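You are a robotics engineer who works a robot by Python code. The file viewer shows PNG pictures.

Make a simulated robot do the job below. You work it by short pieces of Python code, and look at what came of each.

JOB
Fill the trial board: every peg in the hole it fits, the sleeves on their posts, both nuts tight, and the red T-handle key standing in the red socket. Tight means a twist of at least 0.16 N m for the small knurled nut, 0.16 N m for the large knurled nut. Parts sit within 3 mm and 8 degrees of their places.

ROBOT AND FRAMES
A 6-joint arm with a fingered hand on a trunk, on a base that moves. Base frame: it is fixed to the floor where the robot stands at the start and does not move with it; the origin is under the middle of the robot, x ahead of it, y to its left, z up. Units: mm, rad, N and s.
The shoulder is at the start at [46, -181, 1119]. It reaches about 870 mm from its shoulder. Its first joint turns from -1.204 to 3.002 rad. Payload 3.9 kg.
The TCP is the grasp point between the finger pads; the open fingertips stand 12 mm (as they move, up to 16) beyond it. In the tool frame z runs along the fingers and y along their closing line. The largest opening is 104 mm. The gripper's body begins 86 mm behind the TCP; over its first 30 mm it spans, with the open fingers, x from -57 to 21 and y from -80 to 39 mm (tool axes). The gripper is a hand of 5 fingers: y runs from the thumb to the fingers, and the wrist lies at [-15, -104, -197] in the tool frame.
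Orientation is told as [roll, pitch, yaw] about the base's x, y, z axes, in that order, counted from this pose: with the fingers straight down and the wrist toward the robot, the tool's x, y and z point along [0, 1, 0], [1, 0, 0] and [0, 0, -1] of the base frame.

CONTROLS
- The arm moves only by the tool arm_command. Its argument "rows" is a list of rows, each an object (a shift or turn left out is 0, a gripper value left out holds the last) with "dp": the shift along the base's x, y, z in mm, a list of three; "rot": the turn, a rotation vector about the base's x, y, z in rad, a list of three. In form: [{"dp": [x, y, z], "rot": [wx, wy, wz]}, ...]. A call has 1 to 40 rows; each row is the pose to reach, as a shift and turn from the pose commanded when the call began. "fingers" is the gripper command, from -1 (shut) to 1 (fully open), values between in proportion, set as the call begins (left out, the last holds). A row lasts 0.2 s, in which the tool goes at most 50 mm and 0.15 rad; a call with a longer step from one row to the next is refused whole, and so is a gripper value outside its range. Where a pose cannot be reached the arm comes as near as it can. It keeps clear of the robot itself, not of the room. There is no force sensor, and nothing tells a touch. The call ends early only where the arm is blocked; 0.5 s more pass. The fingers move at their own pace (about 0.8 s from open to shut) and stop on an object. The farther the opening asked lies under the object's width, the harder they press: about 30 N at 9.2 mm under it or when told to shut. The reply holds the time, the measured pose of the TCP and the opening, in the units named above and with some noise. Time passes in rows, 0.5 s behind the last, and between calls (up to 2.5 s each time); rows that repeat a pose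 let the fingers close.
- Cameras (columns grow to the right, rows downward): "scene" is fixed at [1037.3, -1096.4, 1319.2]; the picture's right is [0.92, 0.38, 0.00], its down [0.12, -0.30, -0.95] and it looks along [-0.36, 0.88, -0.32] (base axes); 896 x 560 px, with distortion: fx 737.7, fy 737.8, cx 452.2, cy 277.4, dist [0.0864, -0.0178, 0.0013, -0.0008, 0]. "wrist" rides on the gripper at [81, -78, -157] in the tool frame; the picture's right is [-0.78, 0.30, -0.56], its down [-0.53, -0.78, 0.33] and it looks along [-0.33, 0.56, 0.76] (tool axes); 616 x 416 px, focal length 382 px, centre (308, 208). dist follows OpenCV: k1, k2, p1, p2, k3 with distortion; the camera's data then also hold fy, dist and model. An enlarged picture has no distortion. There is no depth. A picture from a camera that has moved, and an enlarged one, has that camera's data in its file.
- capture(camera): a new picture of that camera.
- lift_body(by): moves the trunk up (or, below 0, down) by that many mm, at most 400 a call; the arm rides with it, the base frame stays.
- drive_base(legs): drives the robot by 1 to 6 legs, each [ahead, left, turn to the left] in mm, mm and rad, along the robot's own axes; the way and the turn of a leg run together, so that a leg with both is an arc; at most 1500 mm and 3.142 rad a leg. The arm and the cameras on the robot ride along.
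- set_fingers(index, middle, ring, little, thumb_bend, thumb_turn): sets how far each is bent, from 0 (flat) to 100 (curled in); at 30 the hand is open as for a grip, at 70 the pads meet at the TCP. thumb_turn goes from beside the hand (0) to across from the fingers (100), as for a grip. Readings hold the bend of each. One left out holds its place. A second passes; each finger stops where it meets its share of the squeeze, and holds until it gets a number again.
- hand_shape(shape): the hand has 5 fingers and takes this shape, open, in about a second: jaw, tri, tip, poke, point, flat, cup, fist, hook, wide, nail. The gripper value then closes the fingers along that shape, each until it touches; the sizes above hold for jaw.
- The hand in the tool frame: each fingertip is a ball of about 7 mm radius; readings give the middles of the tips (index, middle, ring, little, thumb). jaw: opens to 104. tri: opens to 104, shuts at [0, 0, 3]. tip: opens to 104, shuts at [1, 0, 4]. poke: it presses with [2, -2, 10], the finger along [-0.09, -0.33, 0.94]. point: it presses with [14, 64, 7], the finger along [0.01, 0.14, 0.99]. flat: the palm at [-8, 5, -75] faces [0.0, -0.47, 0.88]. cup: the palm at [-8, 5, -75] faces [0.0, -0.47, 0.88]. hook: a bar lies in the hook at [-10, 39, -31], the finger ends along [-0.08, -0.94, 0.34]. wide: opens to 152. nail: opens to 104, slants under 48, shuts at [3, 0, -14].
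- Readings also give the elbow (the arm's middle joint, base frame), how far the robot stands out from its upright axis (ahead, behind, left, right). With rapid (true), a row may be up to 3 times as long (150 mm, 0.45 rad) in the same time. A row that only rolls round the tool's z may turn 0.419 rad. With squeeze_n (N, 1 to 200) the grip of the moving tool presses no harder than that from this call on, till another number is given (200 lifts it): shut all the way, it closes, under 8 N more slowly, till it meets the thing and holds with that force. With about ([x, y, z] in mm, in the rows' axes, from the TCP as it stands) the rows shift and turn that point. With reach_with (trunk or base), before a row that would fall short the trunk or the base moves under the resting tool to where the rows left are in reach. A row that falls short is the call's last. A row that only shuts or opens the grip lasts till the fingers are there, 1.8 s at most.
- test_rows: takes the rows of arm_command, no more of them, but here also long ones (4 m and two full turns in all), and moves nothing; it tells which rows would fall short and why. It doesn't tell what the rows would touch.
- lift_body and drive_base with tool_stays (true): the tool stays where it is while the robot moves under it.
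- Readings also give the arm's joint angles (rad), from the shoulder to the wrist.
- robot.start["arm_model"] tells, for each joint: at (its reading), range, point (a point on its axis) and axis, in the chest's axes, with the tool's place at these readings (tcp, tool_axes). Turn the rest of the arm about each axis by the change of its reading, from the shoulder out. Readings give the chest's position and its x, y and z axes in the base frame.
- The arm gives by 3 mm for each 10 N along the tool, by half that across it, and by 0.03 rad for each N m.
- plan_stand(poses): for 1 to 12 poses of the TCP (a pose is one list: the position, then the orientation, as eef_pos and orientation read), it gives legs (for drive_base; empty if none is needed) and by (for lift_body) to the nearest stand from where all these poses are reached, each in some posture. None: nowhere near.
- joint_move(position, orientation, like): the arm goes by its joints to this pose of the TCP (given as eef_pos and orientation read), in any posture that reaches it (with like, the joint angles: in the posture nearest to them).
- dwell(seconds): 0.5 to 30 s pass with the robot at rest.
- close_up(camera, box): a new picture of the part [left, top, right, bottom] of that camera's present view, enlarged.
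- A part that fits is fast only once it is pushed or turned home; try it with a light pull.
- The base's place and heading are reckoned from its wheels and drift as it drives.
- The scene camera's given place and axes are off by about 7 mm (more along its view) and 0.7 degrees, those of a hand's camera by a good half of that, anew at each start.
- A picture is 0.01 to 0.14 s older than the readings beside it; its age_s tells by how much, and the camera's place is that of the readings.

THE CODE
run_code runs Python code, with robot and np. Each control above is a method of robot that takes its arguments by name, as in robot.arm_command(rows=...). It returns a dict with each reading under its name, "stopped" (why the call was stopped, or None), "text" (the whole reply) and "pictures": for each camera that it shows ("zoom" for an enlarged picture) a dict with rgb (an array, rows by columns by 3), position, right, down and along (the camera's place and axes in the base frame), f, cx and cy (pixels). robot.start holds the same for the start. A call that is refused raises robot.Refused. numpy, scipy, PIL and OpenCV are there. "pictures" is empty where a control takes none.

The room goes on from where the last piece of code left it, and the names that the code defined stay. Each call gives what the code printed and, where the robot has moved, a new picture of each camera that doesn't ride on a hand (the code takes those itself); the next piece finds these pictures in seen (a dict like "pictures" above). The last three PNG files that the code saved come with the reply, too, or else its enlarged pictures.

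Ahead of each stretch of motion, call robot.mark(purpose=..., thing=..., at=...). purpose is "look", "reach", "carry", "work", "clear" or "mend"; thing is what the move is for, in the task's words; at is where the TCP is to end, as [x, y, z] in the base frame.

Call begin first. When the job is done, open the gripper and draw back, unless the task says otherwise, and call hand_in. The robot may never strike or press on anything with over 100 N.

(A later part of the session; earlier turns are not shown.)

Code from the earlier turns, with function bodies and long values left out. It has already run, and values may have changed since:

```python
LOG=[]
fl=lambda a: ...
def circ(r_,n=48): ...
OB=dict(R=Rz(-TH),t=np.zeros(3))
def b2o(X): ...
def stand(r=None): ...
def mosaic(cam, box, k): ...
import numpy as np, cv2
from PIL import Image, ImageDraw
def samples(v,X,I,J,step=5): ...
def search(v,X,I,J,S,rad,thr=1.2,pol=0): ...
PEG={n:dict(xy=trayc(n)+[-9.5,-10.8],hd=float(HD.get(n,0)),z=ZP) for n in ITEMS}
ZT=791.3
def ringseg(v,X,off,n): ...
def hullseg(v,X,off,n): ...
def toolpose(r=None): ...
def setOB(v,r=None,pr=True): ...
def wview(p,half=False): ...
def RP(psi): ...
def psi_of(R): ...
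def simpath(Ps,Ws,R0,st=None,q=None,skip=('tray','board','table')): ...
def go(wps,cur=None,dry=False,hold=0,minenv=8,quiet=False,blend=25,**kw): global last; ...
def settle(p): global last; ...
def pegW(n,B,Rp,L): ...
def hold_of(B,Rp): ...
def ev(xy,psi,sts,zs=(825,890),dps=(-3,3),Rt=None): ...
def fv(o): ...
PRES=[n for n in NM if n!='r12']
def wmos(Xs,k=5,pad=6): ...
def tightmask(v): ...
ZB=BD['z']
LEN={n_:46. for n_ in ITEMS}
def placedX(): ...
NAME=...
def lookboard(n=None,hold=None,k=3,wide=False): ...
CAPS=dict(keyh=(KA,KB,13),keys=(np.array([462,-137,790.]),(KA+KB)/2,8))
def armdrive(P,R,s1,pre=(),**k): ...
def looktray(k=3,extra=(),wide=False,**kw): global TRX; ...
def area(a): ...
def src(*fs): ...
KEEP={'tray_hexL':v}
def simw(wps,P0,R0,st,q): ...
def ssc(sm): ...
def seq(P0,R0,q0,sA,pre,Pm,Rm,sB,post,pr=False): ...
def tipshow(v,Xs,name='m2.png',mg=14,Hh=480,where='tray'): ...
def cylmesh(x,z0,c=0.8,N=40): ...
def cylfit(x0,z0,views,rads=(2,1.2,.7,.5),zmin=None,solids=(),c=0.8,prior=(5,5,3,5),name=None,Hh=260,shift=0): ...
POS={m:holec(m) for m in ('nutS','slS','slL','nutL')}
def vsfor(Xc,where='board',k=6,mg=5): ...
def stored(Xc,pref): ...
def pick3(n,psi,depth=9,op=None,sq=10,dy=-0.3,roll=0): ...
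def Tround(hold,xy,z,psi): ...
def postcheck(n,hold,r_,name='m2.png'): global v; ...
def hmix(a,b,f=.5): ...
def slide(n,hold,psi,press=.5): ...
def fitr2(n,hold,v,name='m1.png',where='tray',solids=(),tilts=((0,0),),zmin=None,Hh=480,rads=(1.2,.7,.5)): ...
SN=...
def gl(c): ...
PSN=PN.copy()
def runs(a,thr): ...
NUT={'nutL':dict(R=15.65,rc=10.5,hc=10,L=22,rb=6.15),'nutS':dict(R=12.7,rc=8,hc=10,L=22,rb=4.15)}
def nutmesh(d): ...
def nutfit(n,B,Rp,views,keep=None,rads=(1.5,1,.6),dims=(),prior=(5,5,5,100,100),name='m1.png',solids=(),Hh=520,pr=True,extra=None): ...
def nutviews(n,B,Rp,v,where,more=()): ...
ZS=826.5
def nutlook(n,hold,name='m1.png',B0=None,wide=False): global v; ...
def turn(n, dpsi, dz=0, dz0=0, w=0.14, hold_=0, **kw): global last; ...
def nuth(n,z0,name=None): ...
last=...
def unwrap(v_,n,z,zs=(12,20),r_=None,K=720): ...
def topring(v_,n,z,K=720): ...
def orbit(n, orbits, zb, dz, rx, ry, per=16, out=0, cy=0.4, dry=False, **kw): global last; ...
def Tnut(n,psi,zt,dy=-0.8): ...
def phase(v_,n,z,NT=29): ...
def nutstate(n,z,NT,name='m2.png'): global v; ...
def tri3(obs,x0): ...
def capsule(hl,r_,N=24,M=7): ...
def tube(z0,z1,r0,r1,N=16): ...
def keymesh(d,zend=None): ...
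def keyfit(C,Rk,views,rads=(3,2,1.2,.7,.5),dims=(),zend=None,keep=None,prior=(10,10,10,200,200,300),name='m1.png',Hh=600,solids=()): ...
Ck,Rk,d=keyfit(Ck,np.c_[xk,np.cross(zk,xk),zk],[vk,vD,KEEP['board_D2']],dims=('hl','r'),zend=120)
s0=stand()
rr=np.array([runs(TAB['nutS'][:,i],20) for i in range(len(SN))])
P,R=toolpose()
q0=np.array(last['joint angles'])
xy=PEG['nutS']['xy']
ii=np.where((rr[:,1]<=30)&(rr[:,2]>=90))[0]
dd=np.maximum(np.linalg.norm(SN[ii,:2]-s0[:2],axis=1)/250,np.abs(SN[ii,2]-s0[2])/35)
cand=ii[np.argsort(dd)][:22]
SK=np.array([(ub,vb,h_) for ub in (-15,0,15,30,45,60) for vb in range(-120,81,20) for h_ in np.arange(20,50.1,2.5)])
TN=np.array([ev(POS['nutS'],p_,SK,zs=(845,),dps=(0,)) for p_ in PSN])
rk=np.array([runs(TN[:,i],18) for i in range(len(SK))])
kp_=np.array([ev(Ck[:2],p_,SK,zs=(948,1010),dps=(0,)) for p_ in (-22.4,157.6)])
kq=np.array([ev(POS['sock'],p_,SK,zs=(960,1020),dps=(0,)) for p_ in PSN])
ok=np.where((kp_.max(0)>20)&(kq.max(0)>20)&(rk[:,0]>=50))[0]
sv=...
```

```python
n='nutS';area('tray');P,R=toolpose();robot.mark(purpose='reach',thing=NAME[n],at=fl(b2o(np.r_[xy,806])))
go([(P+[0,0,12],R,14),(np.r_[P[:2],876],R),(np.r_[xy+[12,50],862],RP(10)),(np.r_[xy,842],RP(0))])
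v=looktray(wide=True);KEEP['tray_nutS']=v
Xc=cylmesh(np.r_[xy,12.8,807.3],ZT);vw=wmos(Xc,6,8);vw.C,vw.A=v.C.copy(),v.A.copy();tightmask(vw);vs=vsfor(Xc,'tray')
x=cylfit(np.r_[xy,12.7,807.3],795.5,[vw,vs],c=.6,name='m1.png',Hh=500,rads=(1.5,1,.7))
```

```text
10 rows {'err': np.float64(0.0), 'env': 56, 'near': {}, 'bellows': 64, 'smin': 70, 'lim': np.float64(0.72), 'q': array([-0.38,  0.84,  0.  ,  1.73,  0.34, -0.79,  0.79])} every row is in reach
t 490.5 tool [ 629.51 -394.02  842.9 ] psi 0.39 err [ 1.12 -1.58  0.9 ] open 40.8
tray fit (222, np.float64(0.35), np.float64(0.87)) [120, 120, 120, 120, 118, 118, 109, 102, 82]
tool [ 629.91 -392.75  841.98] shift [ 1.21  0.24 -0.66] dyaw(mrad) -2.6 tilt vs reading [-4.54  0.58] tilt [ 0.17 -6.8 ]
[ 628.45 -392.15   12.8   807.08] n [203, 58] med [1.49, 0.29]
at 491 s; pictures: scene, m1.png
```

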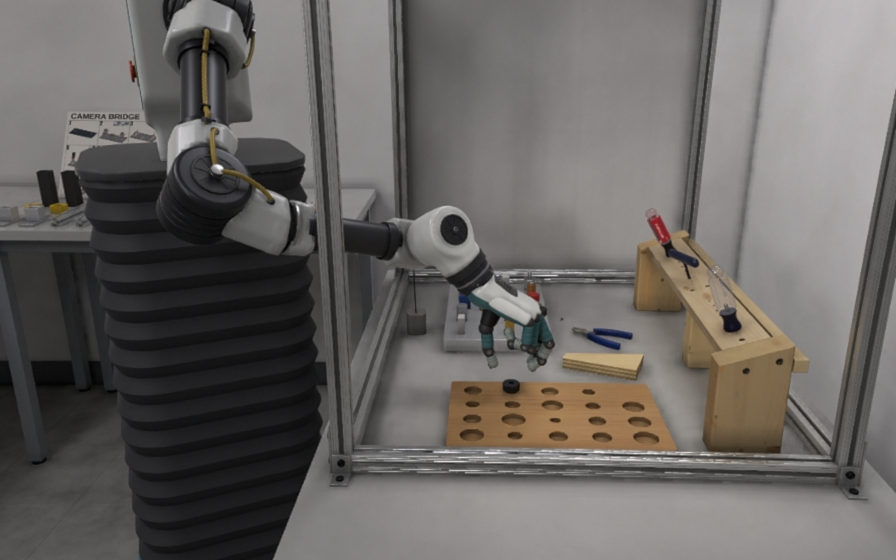

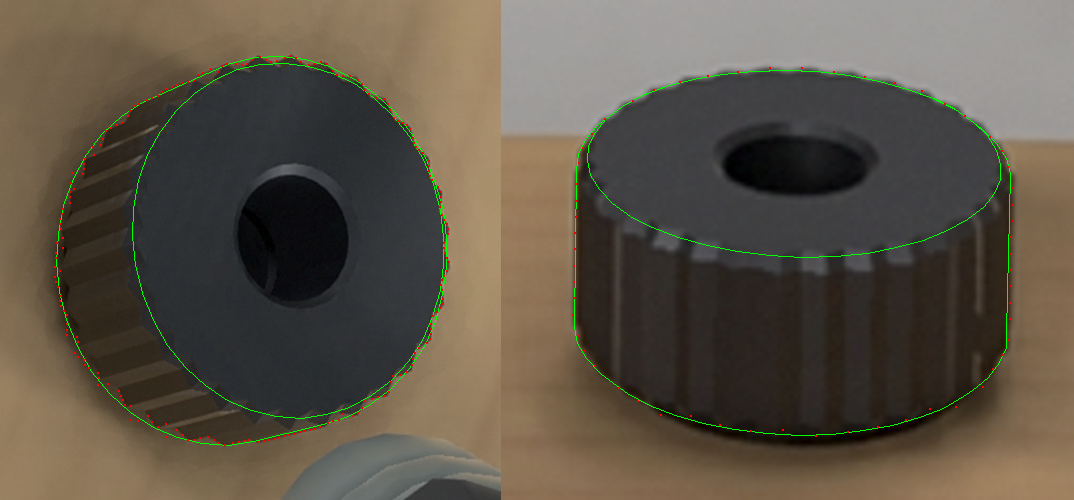

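```python
PEG[n].update(xy=x[:2].copy(),z=807.3);LEN[n]=21.8;NUT[n].update(R=12.65,rc=8.4,hc=10.1,L=21.8,rb=4.4)
hold=pick3(n,0,depth=4.6,sq=7.5,dy=-0.8)
robot.mark(purpose='carry',thing=NAME[n],at=fl(b2o(np.r_[POS[n],854])))
P,R=toolpose();go([(P+[0,0,10],R,8),(P+[0,0,36],R,14)],quiet=True,blend=3);print([last['fingertips'][i] for i in (0,1,4)])
PRES.remove(n);P,R=toolpose();Xn=pegW(n,P+R@hold[0],R@hold[1],22);v=looktray(extra=[Xn]);P,R=toolpose()
VV,kp=nutviews(n,P+R@hold[0],R@hold[1],v,'tray')
B,Rp,d=nutfit(n,P+R@hold[0],R@hold[1],VV,kp,rads=(2,1.5,1,.7,.5),dims=('R','rc','hc','L','rb'));h=hold_of(B,Rp);print(h)
```

```text
t 491.8 tool [ 629.03 -393.43  805.24] psi -0.34 err [-0.21 -1.28 -0.86] open 37.8
t 493.3 open 18.3 [63.0, 62.0, 98.0, 99.0, 62.0, 100.0] [[8.9, 14.4, 3.8], [-9.2, 16.7, 3.6], [0.3, -17.6, 3.3]] None
t 494.5 tool [ 629.89 -392.91  840.64] psi -0.34 err [ 0.91  0.39 -0.1 ] open 18.3
[[8.9, 14.4, 3.8], [-9.2, 16.7, 3.6], [0.3, -17.6, 3.3]]
tray fit (229, np.float64(0.24), np.float64(0.89)) [138, 135, 94]
tool [ 628.83 -392.02  842.64] shift [-0.25  1.94 -0.65] dyaw(mrad) -0.9 tilt vs reading [-1.9   1.28] tilt [-9.19 -3.93]
nut [ 629.44 -393.55  822.45] tilt [ 25.51 -13.14] {'R': np.float64(12.61), 'rc': np.float64(8.39), 'hc': np.float64(9.91), 'L': np.float64(21.83), 'rb': np.float64(4.35)} n [164, 76] med [0.38, 0.12] sd [0.03 0.04 0.05 3.12 2.79]
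(array([-1.49,  0.77, 20.19]), array([[ 0.  ,  1.  , -0.02],
       [ 1.  , -0.  ,  0.02],
       [ 0.02, -0.02, -1.  ]]))
at 495 s; pictures: scene, m1.png
```

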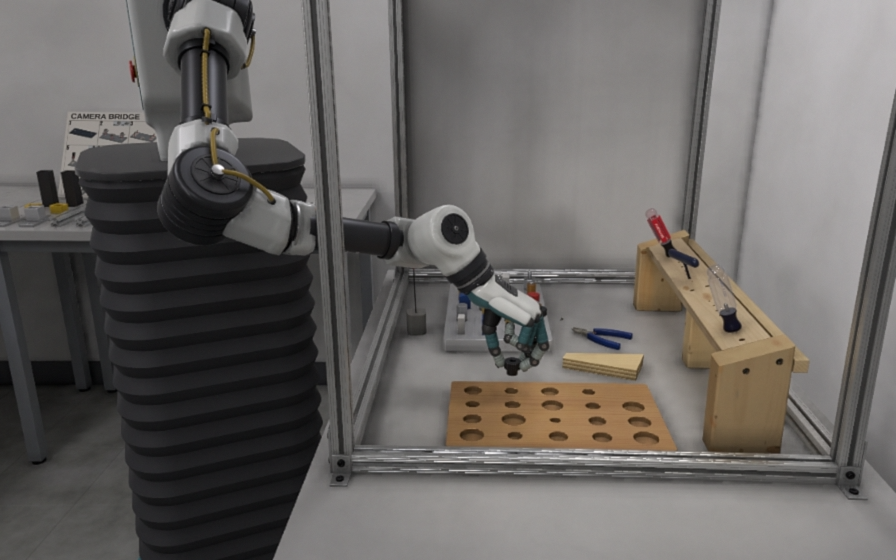

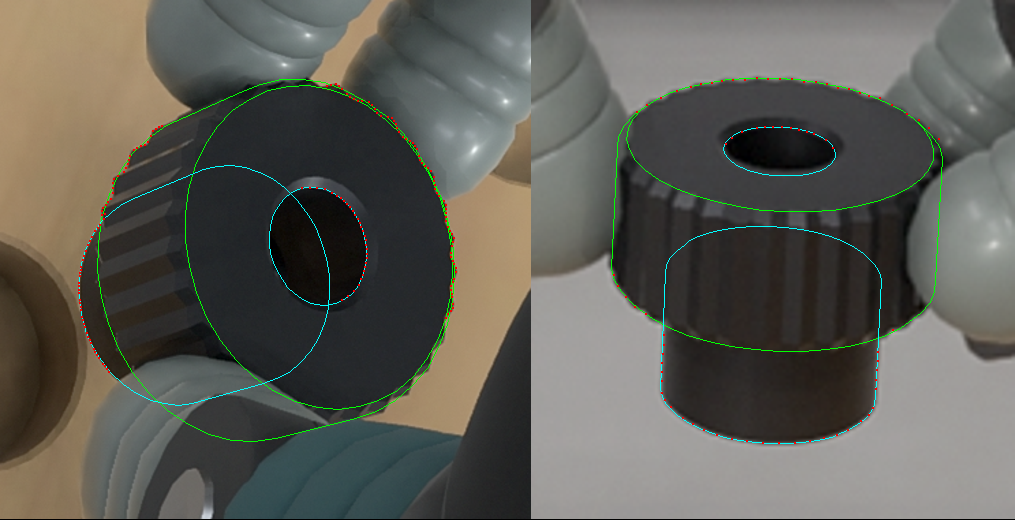

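```python
NUT[n].update(R=12.62,rc=8.4,hc=10.0,L=21.8,rb=4.35);hold=h;area('board');P,R=toolpose();T=Tround(hold,POS[n],842.5+20,80)
sc,o=seq(P,R,np.array(last['joint angles']),stand(),[(np.r_[P[:2],880],R)],T[0],T[1],(25,-110,42),[Tround(hold,POS[n],831,80)],pr=True);print(sc);assert sc>15
armdrive(T[0],T[1],(25,-110,42),pre=[(np.r_[P[:2],880],R)]);print([last['fingertips'][i] for i in (0,1,4)])
v=lookboard(n,hold,wide=True);P,R=toolpose();Xb=cylmesh(np.r_[POS[n],12,826.4],ZB,.5)
VV,kp=nutviews(n,P+R@hold[0],R@hold[1],v,'board',more=[Xb]);B,Rp,d=nutfit(n,P+R@hold[0],R@hold[1],VV,kp,rads=(1.5,1,.7,.5));h=hold_of(B,Rp);print(h[0],hold[0],'off',B[:2]-POS[n],B[2]-842.5)
Xn=pegW(n,B,Rp,LEN[n])
x=cylfit(np.r_[POS[n],12,826.4],ZB,VV,c=.5,prior=(3,3,.2,.5),rads=(1.2,.7,.5),solids=[Xn]+placedX()+[cylmesh(np.r_[POS['slS'],9,838.4],ZB)],name='m2.png',Hh=420)
```

```text
arm {'err': np.float64(0.0), 'env': 38, 'near': {'postR': (38, 2)}, 'bellows': 66, 'smin': 53, 'lim': np.float64(0.68), 'q': array([ 0.64,  0.32,  0.  ,  1.05,  0.74, -1.25, -0.87]), 'n': 11} 
 drive (53, {}, 83, 207, array([[ 769., -133.,  883.],
       [ 678.,   47.,  883.]])) 
 post {'err': np.float64(0.0), 'env': 49, 'near': {}, 'bellows': 67, 'smin': 58, 'lim': np.float64(0.7), 'q': array([ 0.66,  0.3 ,  0.  ,  0.93,  0.75, -1.17, -0.95]), 'n': 3}
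33
11 rows {'err': np.float64(0.0), 'env': 38, 'near': {'postR': (38, 2)}, 'bellows': 66, 'smin': 53, 'lim': np.float64(0.68), 'q': array([ 0.64,  0.32,  0.  ,  1.05,  0.74, -1.25, -0.87])} every row is in reach
drive (53, {}, 83, 207, array([[ 769., -133.,  883.],
       [ 678.,   47.,  883.]]))
t 497.9 tool [ 769.18 -130.5   880.89] psi 62.12 err [ 0.42  2.27 -1.76] open 18.5
stand [  26.95 -110.32   41.73] t 499.9
[[8.8, 13.4, 4.3], [-9.2, 16.7, 3.6], [0.3, -17.6, 3.3]]
board fit n 400 med 0.45 in 0.8 score 150
scores [150, 150, 149, 149, 149, 149, 148, 148, 147, 147, 147, 146, 81, 76, 75, 63]
tool [675.01  48.23 882.27] shift [-1.17  0.81  0.49] dyaw(mrad) 7.3 tilt vs reading [-2.99 -0.77] tilt [13.01 17.62]
nut [677.31  48.62 862.29] tilt [14.14  2.67] {} n [151, 43] med [0.36, 0.22] sd [0.03 0.04 0.05 2.34 1.69]
[-2.03  0.33 20.01] [-1.49  0.77 20.19] off [-2.99  0.52] 19.79338607425086
[680.15  47.94  11.97 826.48] n [121, 39] med [0.42, 0.53]
at 500 s; pictures: scene, m1.png, m2.png
```

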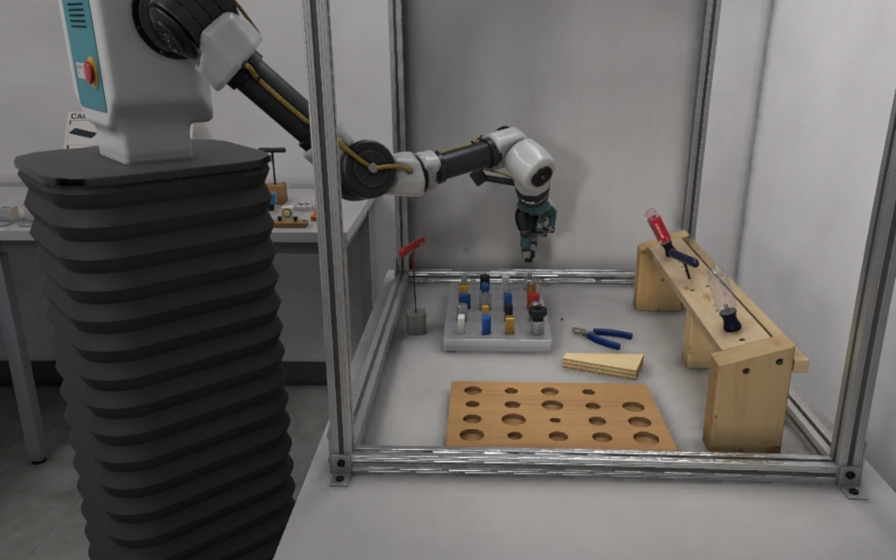

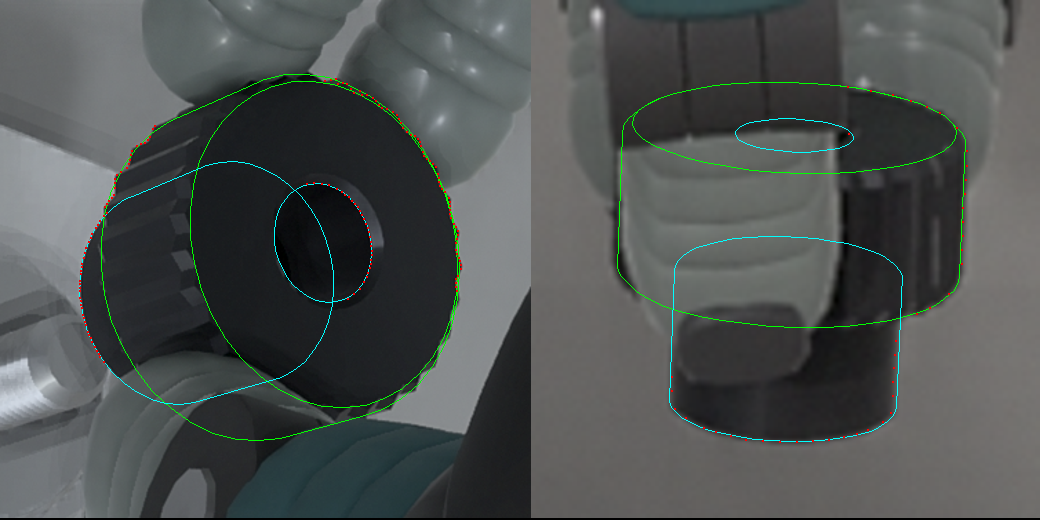

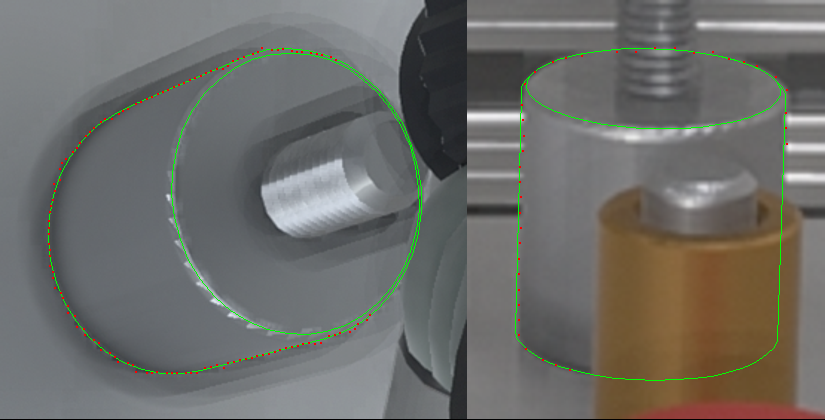

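```python
POS[n]=np.array([680.2,48.02]);hold=hmix(hold,h,.85)
go([Tround(hold,POS[n],842.5+4,80)+(9,)],quiet=True)
B,Rp,h=nutlook(n,hold)
```

```text
t 500.7 tool [681.    45.88 866.08] psi 80.19 err [ 3.3  -1.65 -0.39] open 18.5
board fit n 412 med 0.4 in 0.83 score 149
scores [147, 146, 146, 145, 145, 145, 145, 144, 84, 75]
tool [678.55  47.2  866.37] shift [-0.62  0.14  0.35] dyaw(mrad) -0.7 tilt vs reading [-2.73 -0.28] tilt [24.6  17.73]
nut [681.06  47.63 846.42] tilt [4.96 0.06] {} n [149, 44] med [0.37, 0.33] sd [0.03 0.04 0.05 2.36 1.74]
gap to shoulder 19.92 off [ 0.86 -0.39] hold [-1.99  0.37 20.01] shift in hand [-0.04 -0.03 -0.02]
at 501 s; pictures: scene, m1.png
```

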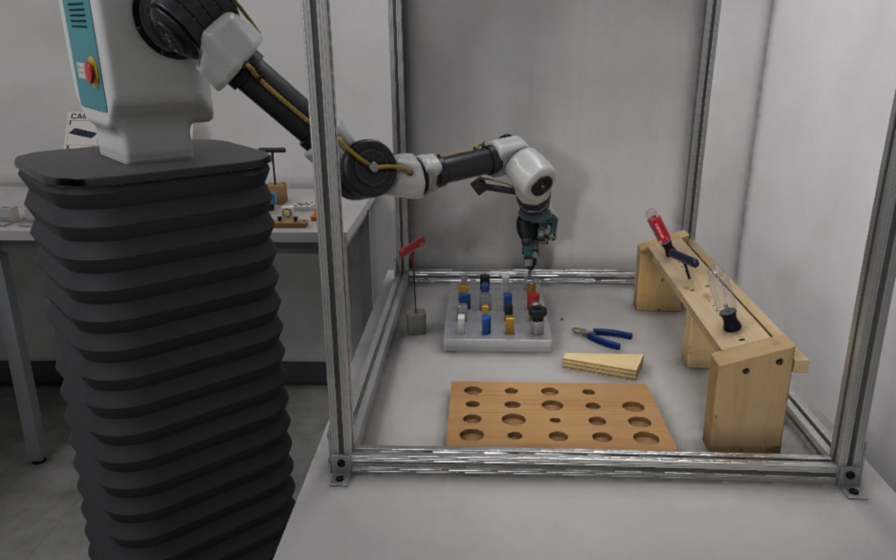

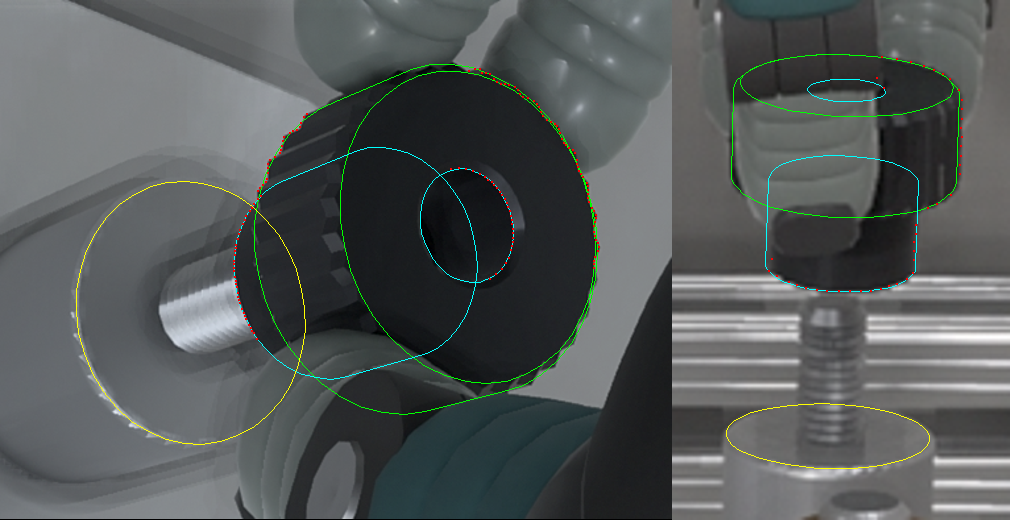

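```python
hold=hmix(hold,h,.7)
go([Tround(hold,POS[n],843.8,80)+(3,),Tround(hold,POS[n],839,80)+(3,),Tround(hold,POS[n],ZS+4.3,80)+(4,)],blend=1,quiet=True);print([last['fingertips'][i] for i in (0,1,4)])
B,Rp,h=nutlook(n,hold,B0=np.r_[POS[n],ZS+5.5])
```

```text
t 502.1 tool [678.8   47.48 850.73] psi 79.63 err [ 1.18 -0.09 -0.02] open 18.6
[[8.8, 13.4, 4.3], [-8.6, 17.1, 3.3], [-0.7, -18.2, 3.7]]
board fit n 438 med 0.45 in 0.77 score 162
scores [161, 160, 160, 160, 159, 158, 157, 80, 78, 55]
tool [677.32  48.2  851.59] shift [ 0.66  0.25 -0.19] dyaw(mrad) -0.5 tilt vs reading [-2.74 -1.9 ] tilt [32.63 17.57]
nut [680.22  48.07 831.73] tilt [12.61  5.48] {} n [150, 45] med [0.47, 0.34] sd [0.03 0.05 0.05 2.64 2.14]
gap to shoulder 5.23 off [0.02 0.05] hold [-2.34 -0.12 19.94] shift in hand [-0.36 -0.49 -0.08]
at 502 s; pictures: scene, m1.png
```

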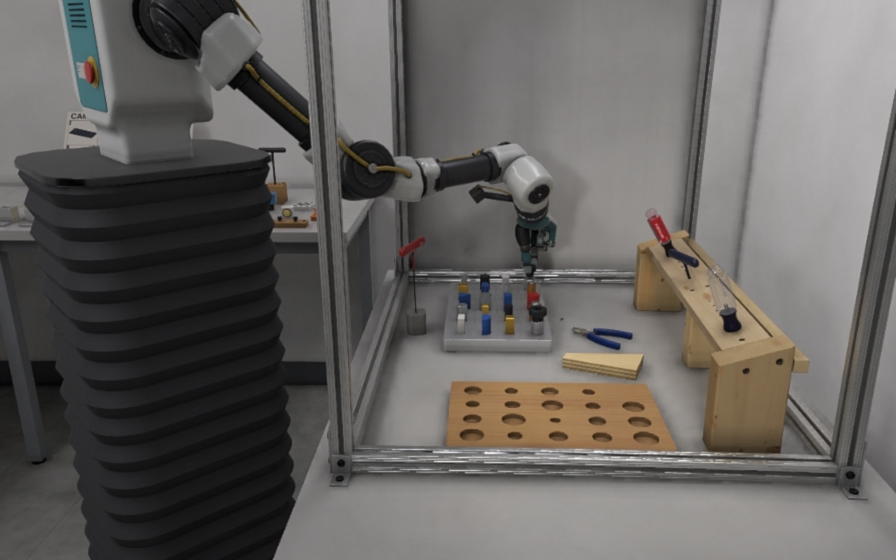

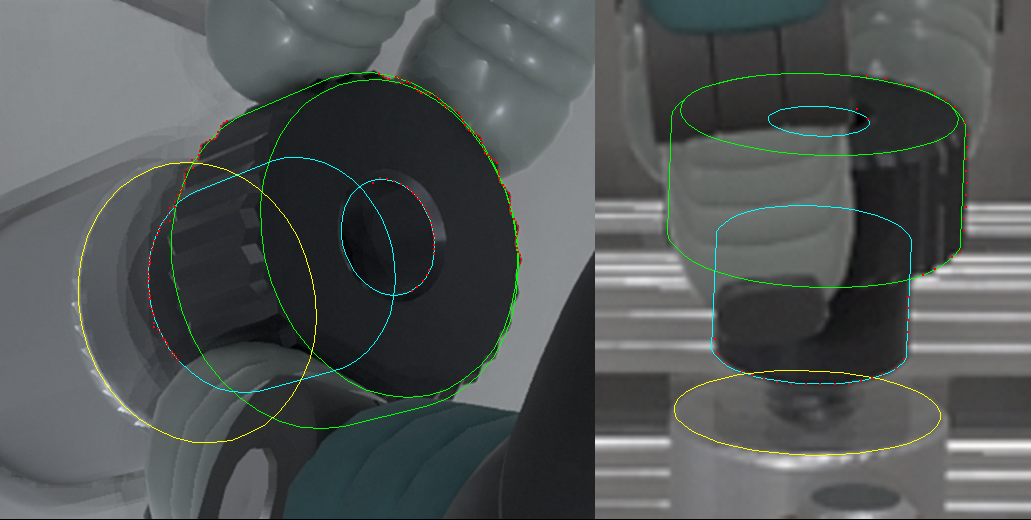

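```python
hold=h;z0=nuth(n,831.7);P,R=toolpose();robot.mark(purpose='work',thing=NAME[n],at=fl(b2o(P)))
turn(n,-65,dz=-.25,dz0=-1.2)
B,Rp,h=nutlook(n,hold);z=nuth(n,831.5)
```

```text
gap 5.27 du 0.2
t 504.5 psi 14.8 err [ 2.  -0.2  0. ] open 18.9 [[8.8, 13.4, 4.3], [-8.6, 17.1, 3.3], [0.0, -18.5, 3.0]] 
board fit n 150 med 0.52 in 0.6 score 45
scores [48, 46, 46, 45, 44, 44, 42, 38, 31, 23]
tool [678.93  49.56 849.26] shift [-2.46 -1.77 -1.34] dyaw(mrad) 1.0 tilt vs reading [-0.55  0.95] tilt [ 31.51 -14.72]
nut [680.46  47.2  830.17] tilt [  9.62 -11.65] {} n [146, 41] med [0.34, 0.89] sd [0.04 0.03 0.06 2.21 2.33]
gap to shoulder 3.67 off [ 0.26 -0.82] hold [-2.25  0.35 19.15] shift in hand [ 0.08  0.46 -0.79]
gap 5.2 du 0.16
at 504 s; pictures: scene, m1.png
```

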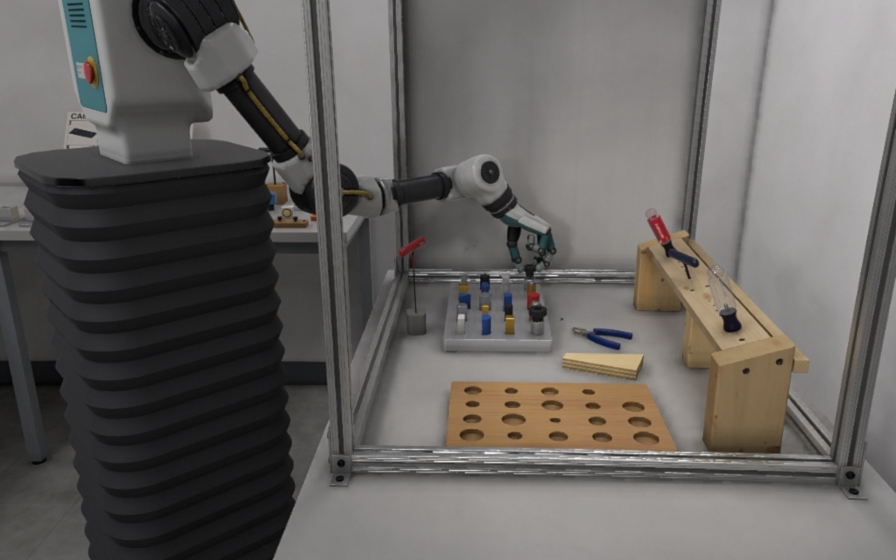

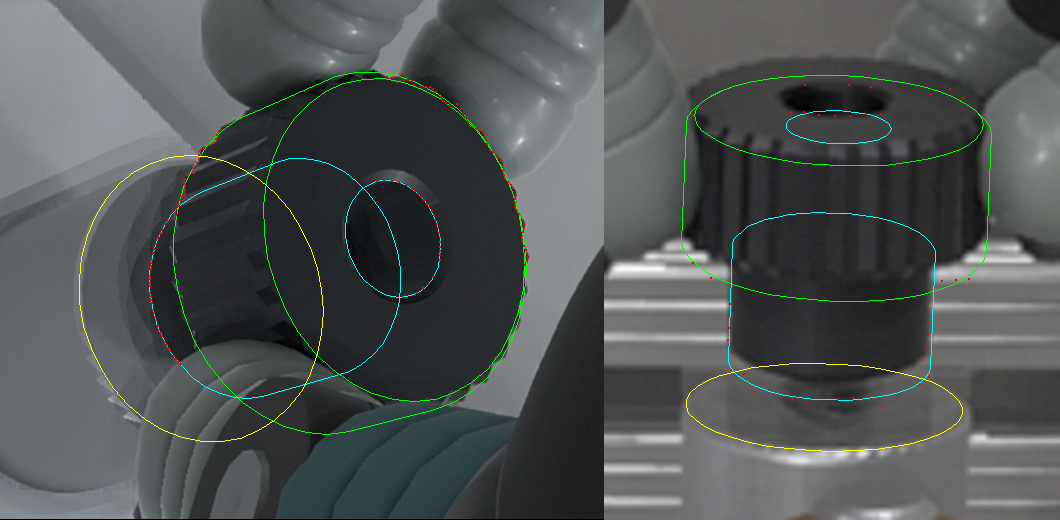

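```python
def nutlocal(n,z,name=None,start=None):
    # wrist picture; the camera is placed by the nut, whose pose is known from the scene camera
    global v
    v=wview(settle(mosaic('wrist',[0,0,590,400],3)));B0=np.r_[POS[n],z];X=nutmesh(NUT[n])[0]+B0;vw=wmos(X,5,14);vw.C,vw.A=v.C.copy(),v.A.copy();tightmask(vw);res=[]
    for d in [np.zeros(3)]+[s_*v.A[i]*2.5 for i in (0,1) for s_ in (1,-1)]:
        B,Rp,_=nutfit(n,B0+d,np.eye(3),[vw],rads=(2,1.3,.8,.5),prior=(4,4,4,.3,.3),name=None,pr=False)
        Xm,parts=nutmesh(NUT[n]);Y=Xm+B;sc_=0
        for pi,(off,cnt) in enumerate(parts):
            I,J=(ringseg if pi==2 else hullseg)(vw,Y,off,cnt)
            if not len(I): continue
            I,J,S=samples(vw,Y,I,J,3)
            if len(I): M,ok,w_=search(vw,Y,I,J,S,.5*vw.ppm(B),thr=.8);sc_+=(w_*ok).sum()
        res.append((sc_,B))
    res.sort(key=lambda a:-a[0]);B,Rp,_=nutfit(n,res[0][1],np.eye(3),[vw],rads=(.5,),prior=(4,4,4,.3,.3),name=name,pr=False)
    print('nut local',[round(a[0]) for a in res],B0-B);v.C=v.C+B0-B;setOB(v);return v
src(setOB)
nutlocal(n,z,name='m1.png');P,R=toolpose();print('axis in tool',R.T@(np.r_[POS[n],z]-P))
robot.mark(purpose='work',thing=NAME[n],at=fl(b2o(P+[0,0,4])))
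last=robot.arm_command(rows=[dict(dp=[0,0,2]),dict(dp=[0,0,4.2])]);LOG.append(last);z1=nuth(n,z+.5,name='m2.png');nutlocal(n,z1);P1,R=toolpose();print(P1-P,'axis in tool',R.T@(np.r_[POS[n],z1]-P1))
```

```text
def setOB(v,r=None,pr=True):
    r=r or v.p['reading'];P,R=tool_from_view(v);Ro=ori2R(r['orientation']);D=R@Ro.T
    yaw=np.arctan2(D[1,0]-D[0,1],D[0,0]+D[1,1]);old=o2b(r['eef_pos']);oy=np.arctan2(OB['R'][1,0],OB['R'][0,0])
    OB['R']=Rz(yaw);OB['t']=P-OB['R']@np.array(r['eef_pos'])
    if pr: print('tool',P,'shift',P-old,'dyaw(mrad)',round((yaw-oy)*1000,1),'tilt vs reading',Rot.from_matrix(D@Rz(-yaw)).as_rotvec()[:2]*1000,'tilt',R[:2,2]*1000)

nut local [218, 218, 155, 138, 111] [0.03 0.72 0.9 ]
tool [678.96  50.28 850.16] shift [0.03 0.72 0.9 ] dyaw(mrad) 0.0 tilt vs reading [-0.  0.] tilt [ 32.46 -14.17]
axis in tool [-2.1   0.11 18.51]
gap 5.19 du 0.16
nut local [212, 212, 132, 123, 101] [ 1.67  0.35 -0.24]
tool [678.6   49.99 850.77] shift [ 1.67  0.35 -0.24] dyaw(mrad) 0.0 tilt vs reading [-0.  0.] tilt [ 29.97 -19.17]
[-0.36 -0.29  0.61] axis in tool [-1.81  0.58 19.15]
at 505 s; pictures: scene, m1.png, m2.png
```

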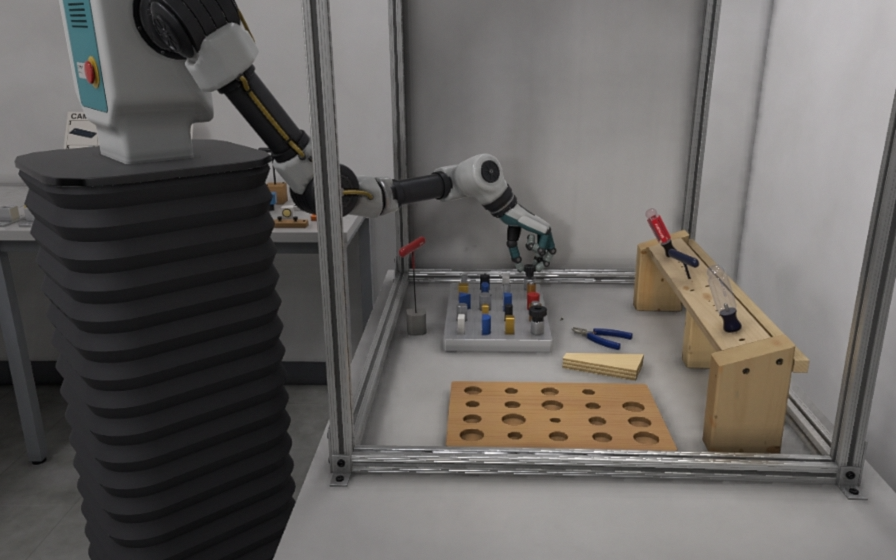

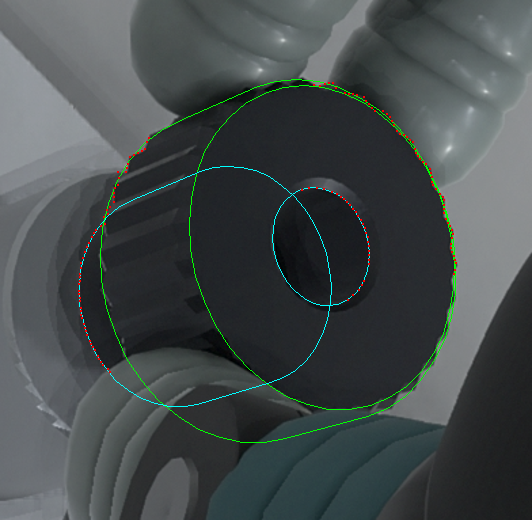

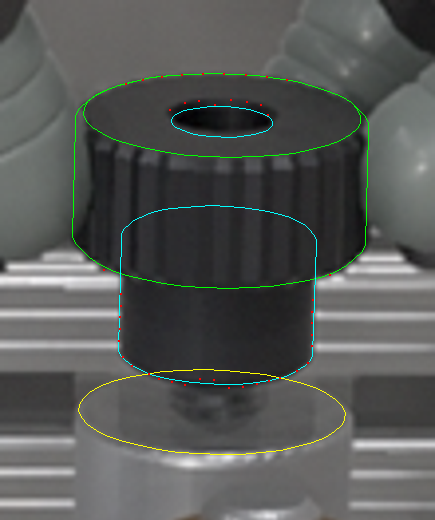

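```python
z=z1;P,R=toolpose();Ro=RP(40);Po=np.r_[POS[n],z+17]-Ro@[0.2,-10.5,2.6]-[0,0,2.5]
robot.mark(purpose='work',thing=NAME[n],at=fl(b2o(Po)))
go([(Po,Ro,30)],fingers=fv(50),squeeze_n=30);print(last['fingertips'])
nutlocal(n,z);P,R=toolpose();THB=np.array([0.2,last['fingertips'][4][1],2.6]);print('thumb',P+R@THB-np.r_[POS[n],z])
vw,vs=tipshow(v,[nutmesh(NUT[n])[0][:160]+np.r_[POS[n],z]],name='m2.png',mg=14,where='board',Hh=480)
Bm=topring(vw,n,z);Image.fromarray(np.clip(Bm*1.5,0,255).astype(np.uint8)).resize((1440,120)).save('m3.png');print([(k,phase(vw,n,z,k)[1]) for k in range(21,30)])
orbit(n,2.5,z+17,-1.5,14.8,15.3,per=15,dry=True)
```

```text
6 rows {'err': np.float64(0.0), 'env': 26, 'near': {'side': (26, 8), 'keyh': (31, 2), 'keys': (37, 2)}, 'bellows': 9, 'smin': 88, 'lim': np.float64(0.48), 'q': array([ 0.54,  0.17,  0.  ,  1.07,  0.18, -0.97, -0.06])} every row is in reach
t 506.8 tool [688.74  53.55 850.57] psi 39.84 err [ 0.37 -1.07  1.78] open 50.2
[[9.3, 32.1, 4.0], [-9.0, 31.8, 3.5], [-25.1, -7.2, -56.2], [-35.7, -7.9, -61.7], [0.4, -32.7, 3.3]]
nut local [350, 350, 348, 155, 142] [-0.36  1.95 -0.38]
tool [688.27  55.47 850.96] shift [-0.36  1.95 -0.38] dyaw(mrad) 0.0 tilt vs reading [-0.  0.] tilt [3.87 5.09]
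thumb [-17.18 -13.29  16.47]
tips [array([707. ,  83.2, 847.2]), array([662.9,  34.9, 847.5])]
[(21, np.float64(0.04)), (22, np.float64(0.11)), (23, np.float64(0.04)), (24, np.float64(0.17)), (25, np.float64(0.1)), (26, np.float64(0.28)), (27, np.float64(0.45)), (28, np.float64(0.01)), (29, np.float64(0.69))]
39 rows env 32 {'side': (37, 8), 'keyh': (32, 2), 'keys': (39, 2)} every row is in reach
at 507 s; pictures: scene, m2.png, m3.png
```

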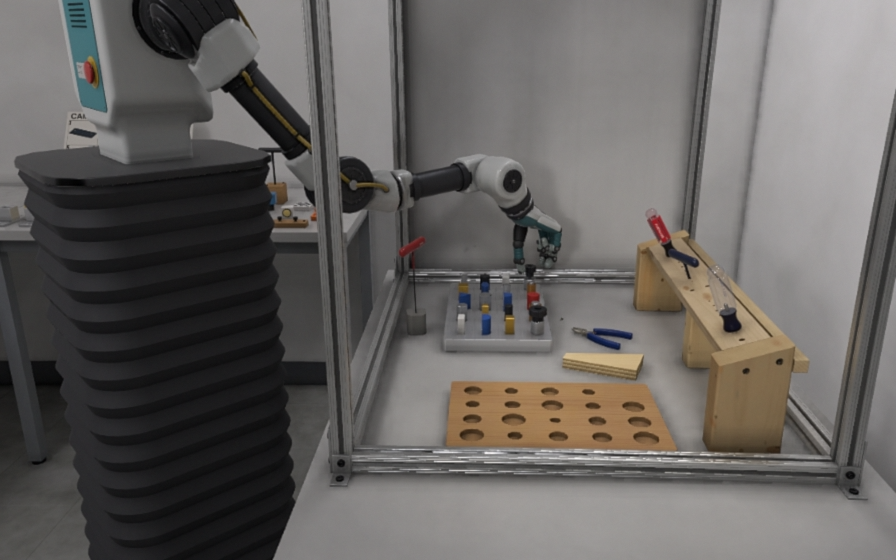

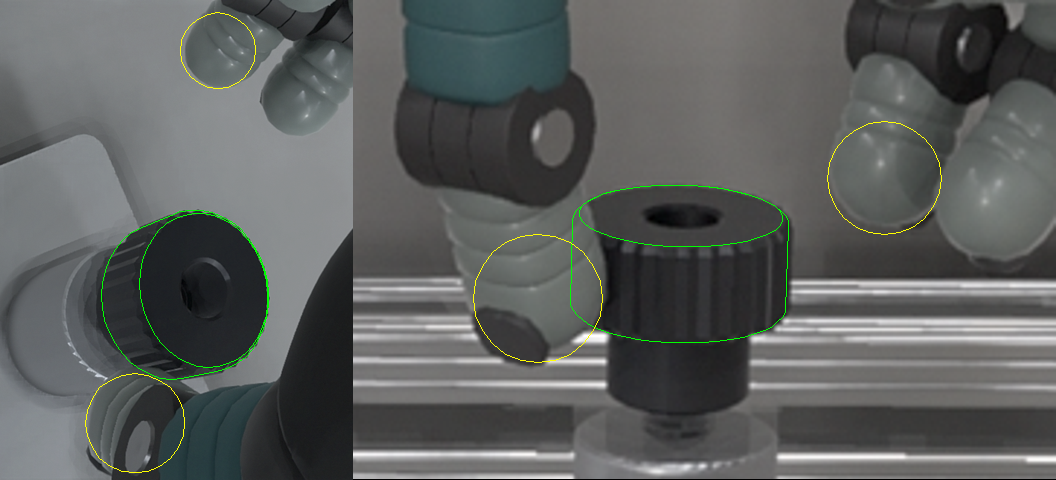

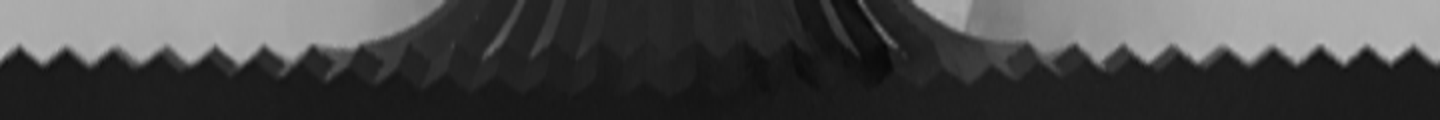

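```python
orbit(n,2,z+17.3,-1.2,14.8,15.3,per=16)
z=nuth(n,z-1.2,name='m1.png');nutlocal(n,z);P,R=toolpose();t_=P+R@THB-np.r_[POS[n],z];print('thumb',np.linalg.norm(t_[:2]),t_[2])
```

```text
33 rows env 32 {'side': (37, 8), 'keyh': (32, 2), 'keys': (39, 2)} every row is in reach
t 513.8 err [ 0.7  1.6 -0.6] [1.6, -36.2, 3.5] 
gap 4.79 du 0.26
nut local [317, 317, 314, 218, 62] [ 0.34 -2.37  1.67]
tool [692.84  59.09 850.49] shift [ 0.34 -2.37  1.67] dyaw(mrad) 0.0 tilt vs reading [-0.  0.] tilt [-0.92  4.97]
thumb 15.912089154957814 16.520509658964215
at 514 s; pictures: scene, m1.png
```

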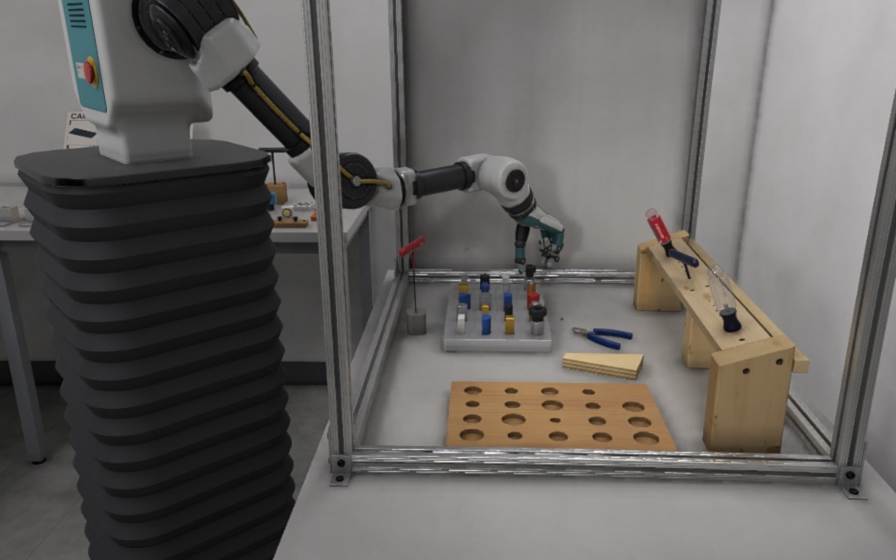

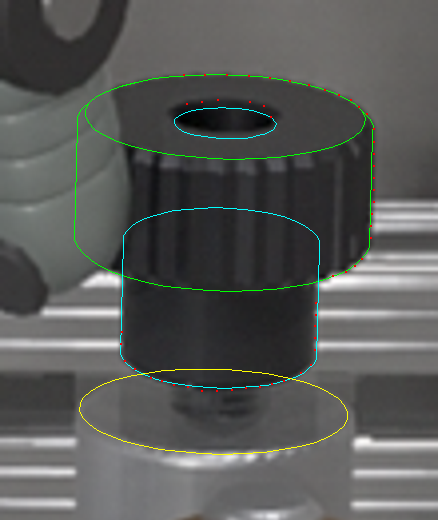

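```python
orbit(n,2,z+17.3,-1.0,14.5,15.3,per=16,cy=3.0)
z=nuth(n,z-.8,name='m1.png');nutlocal(n,z);P,R=toolpose();t_=P+R@THB-np.r_[POS[n],z];print('thumb',np.linalg.norm(t_[:2]),t_[2])
```

```text
33 rows env 34 {'side': (36, 8), 'keyh': (34, 2)} every row is in reach
t 520.9 err [-0.  -4.  -0.2] [1.7, -38.1, 3.0] 
gap 4.22 du 0.25
nut local [352, 352, 352, 234, 194] [-1.34  0.71  0.69]
tool [694.63  58.81 850.04] shift [-1.34  0.71  0.69] dyaw(mrad) 0.0 tilt vs reading [-0.  0.] tilt [-2.07 -2.15]
thumb 14.737788131499125 16.820085749451664
at 521 s; pictures: scene, m1.png
```

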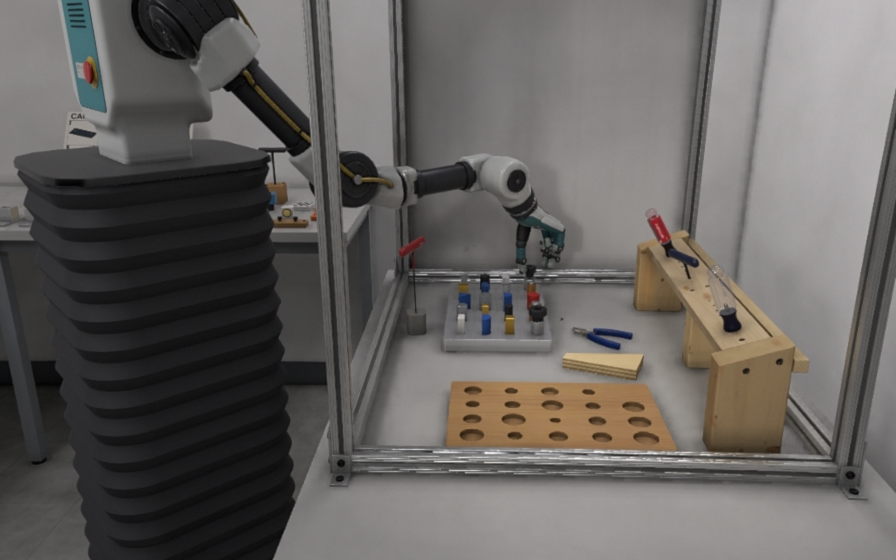

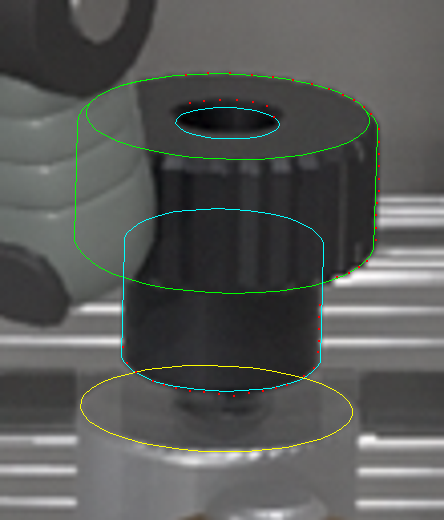

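```python
def orbit2(n,cyc,zb,dz,rp,rf,rx,slow=8,fast=5,half=65,defl=0):
    # clockwise rounds from the pad side on: slow along the pad side, quick round the back
    global last
    P,R=toolpose();psi=np.radians(psi_of(R));ey=np.array([np.cos(psi),np.sin(psi),0]);ex=np.array([-np.sin(psi),np.cos(psi),0]);t=P+R@THB+defl*ey
    A=np.r_[np.linspace(180,180-half,slow//2+1)[1:],np.linspace(180-half,-180+half,fast+1)[1:],np.linspace(-180+half,-180,slow//2+1)[1:]];A=np.radians(np.tile(A,cyc));N=len(A)
    Ts=[np.r_[POS[n],zb+dz*(i+1)/N]+((rp+rf)/2*np.cos(a)+(rf-rp)/2)*ey+rx*np.sin(a)*ex for i,a in enumerate(A)]
    Ps=np.array(Ts)-t+P;sm=simpath(Ps,np.zeros((N,3)),R);rows=[dict(dp=fl((p-P)@OB['R'])) for p in Ps]
    tx=robot.test_rows(rows=rows)['text'].split('\n')[0];assert tx.startswith('every row') and sm['env']>10,(tx,sm)
    robot.mark(purpose='work',thing=NAME[n],at=fl(b2o(Ps[-1])))
    last=robot.arm_command(rows=rows);LOG.append(last);print('t',last['t'],last['fingertips'][4],last['stopped'] or '')
def after(dz):
    global z
    z=nuth(n,z+dz,name='m1.png');nutlocal(n,z);P,R=toolpose();t_=R.T@(P-np.r_[POS[n],z])+THB;print('thumb (unloaded) in tool axes',t_)
orbit2(n,3,z+17.3,-1.0,12.3,17.5,15.0,defl=2)
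after(-1)
```

```text
t 529.4 [0.1, -39.3, 3.2] 
gap 3.19 du 0.27
nut local [329, 328, 292, 214, 198] [ 1.29  0.92 -1.  ]
tool [695.4   61.56 849.54] shift [ 1.29  0.92 -1.  ] dyaw(mrad) 0.0 tilt vs reading [-0.  0.] tilt [-0.77  1.55]
thumb (unloaded) in tool axes [  0.91 -12.35 -17.24]
at 529 s; pictures: scene, m1.png
```

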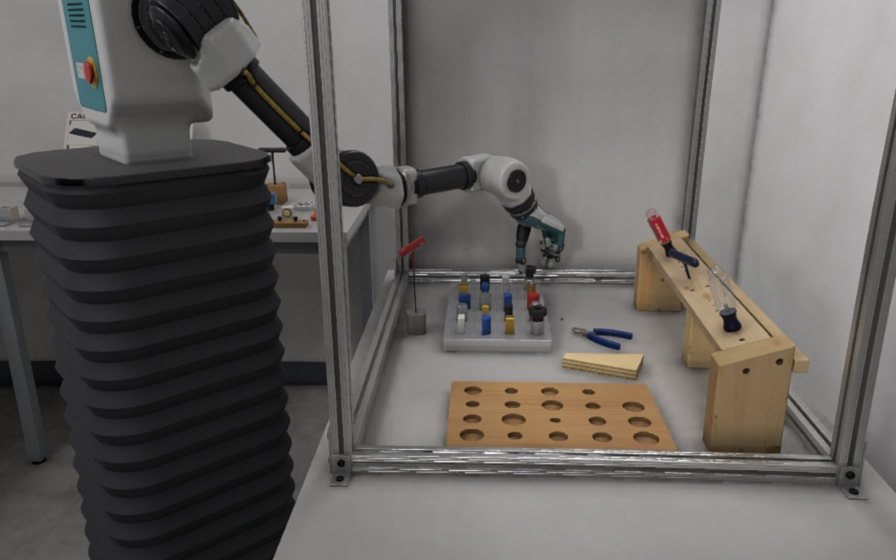

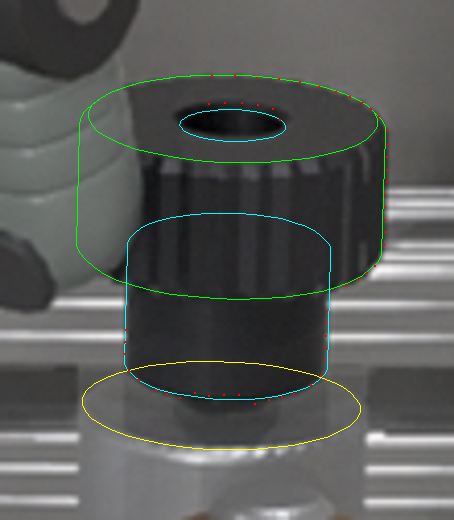

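```python
for i in range(2):
    P,R=toolpose();t_=R.T@(P-np.r_[POS[n],z])+THB
    orbit2(n,3,z+17.2,-1.0,12.3,17.5,15.0,defl=-12.3-t_[1]);z_=z;after(-1)
    if z_-z<.4: break
```

```text
t 537.7 [0.9, -38.0, 3.1] 
gap 2.01 du 0.29
nut local [328, 328, 325, 211, 195] [-1.36  0.47  0.65]
tool [694.91  60.36 849.16] shift [-1.36  0.47  0.65] dyaw(mrad) -0.0 tilt vs reading [-0.  0.] tilt [-0.97  2.33]
thumb (unloaded) in tool axes [  0.31 -13.48 -18.03]
t 546.0 [0.4, -38.6, 3.5] 
gap 0.75 du 0.28
nut local [343, 343, 291, 275, 141] [ 0.46 -1.63 -0.64]
tool [695.86  60.8  846.33] shift [ 0.46 -1.63 -0.64] dyaw(mrad) -0.0 tilt vs reading [-0.  0.] tilt [-1.02  1.01]
thumb (unloaded) in tool axes [ -0.02 -12.49 -16.48]
at 546 s; pictures: scene, m1.png
```

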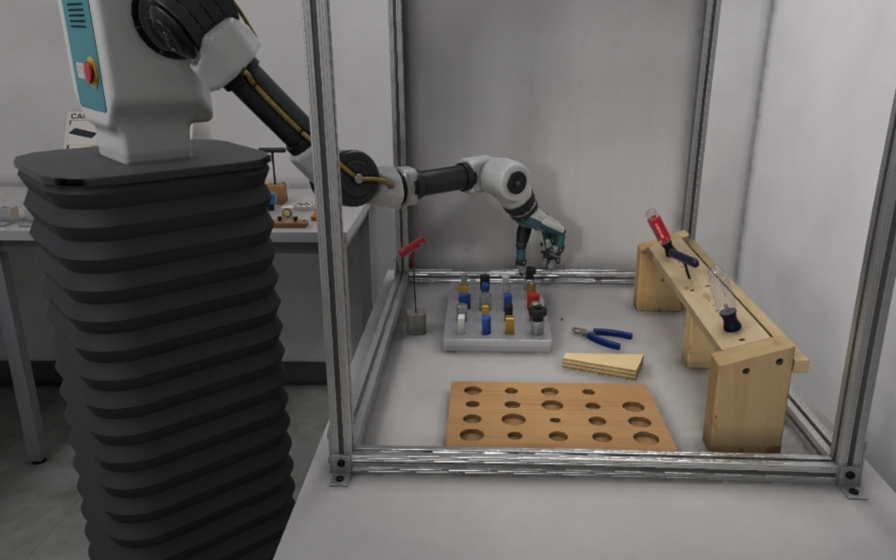

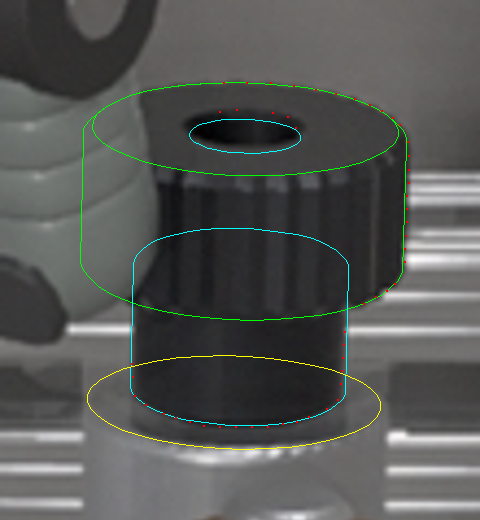

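```python
P,R=toolpose();t_=R.T@(P-np.r_[POS[n],z])+THB
orbit2(n,1,z+16.8,-.4,12.3,17.5,15.0,defl=-12.3-t_[1]);after(-.4)
vw,vs=tipshow(v,[nutmesh(NUT[n])[0][:160]+np.r_[POS[n],z]],name='m2.png',mg=14,where='board',Hh=480);print(phase(vw,n,z,29))
```

```text
t 549.1 [-0.3, -38.3, 3.0] 
gap 0.38 du 0.27
nut local [373, 373, 372, 205, 131] [0.46 0.39 1.07]
tool [695.58  59.72 846.65] shift [0.46 0.39 1.07] dyaw(mrad) 0.0 tilt vs reading [-0.  0.] tilt [-0.5   1.37]
thumb (unloaded) in tool axes [ -0.68 -13.39 -17.16]
tips [array([714.2,  87.5, 842.7]), array([666.4,  34.9, 843.6])]
(11.67, np.float64(0.72), 287)
at 549 s; pictures: scene, m1.png, m2.png
```

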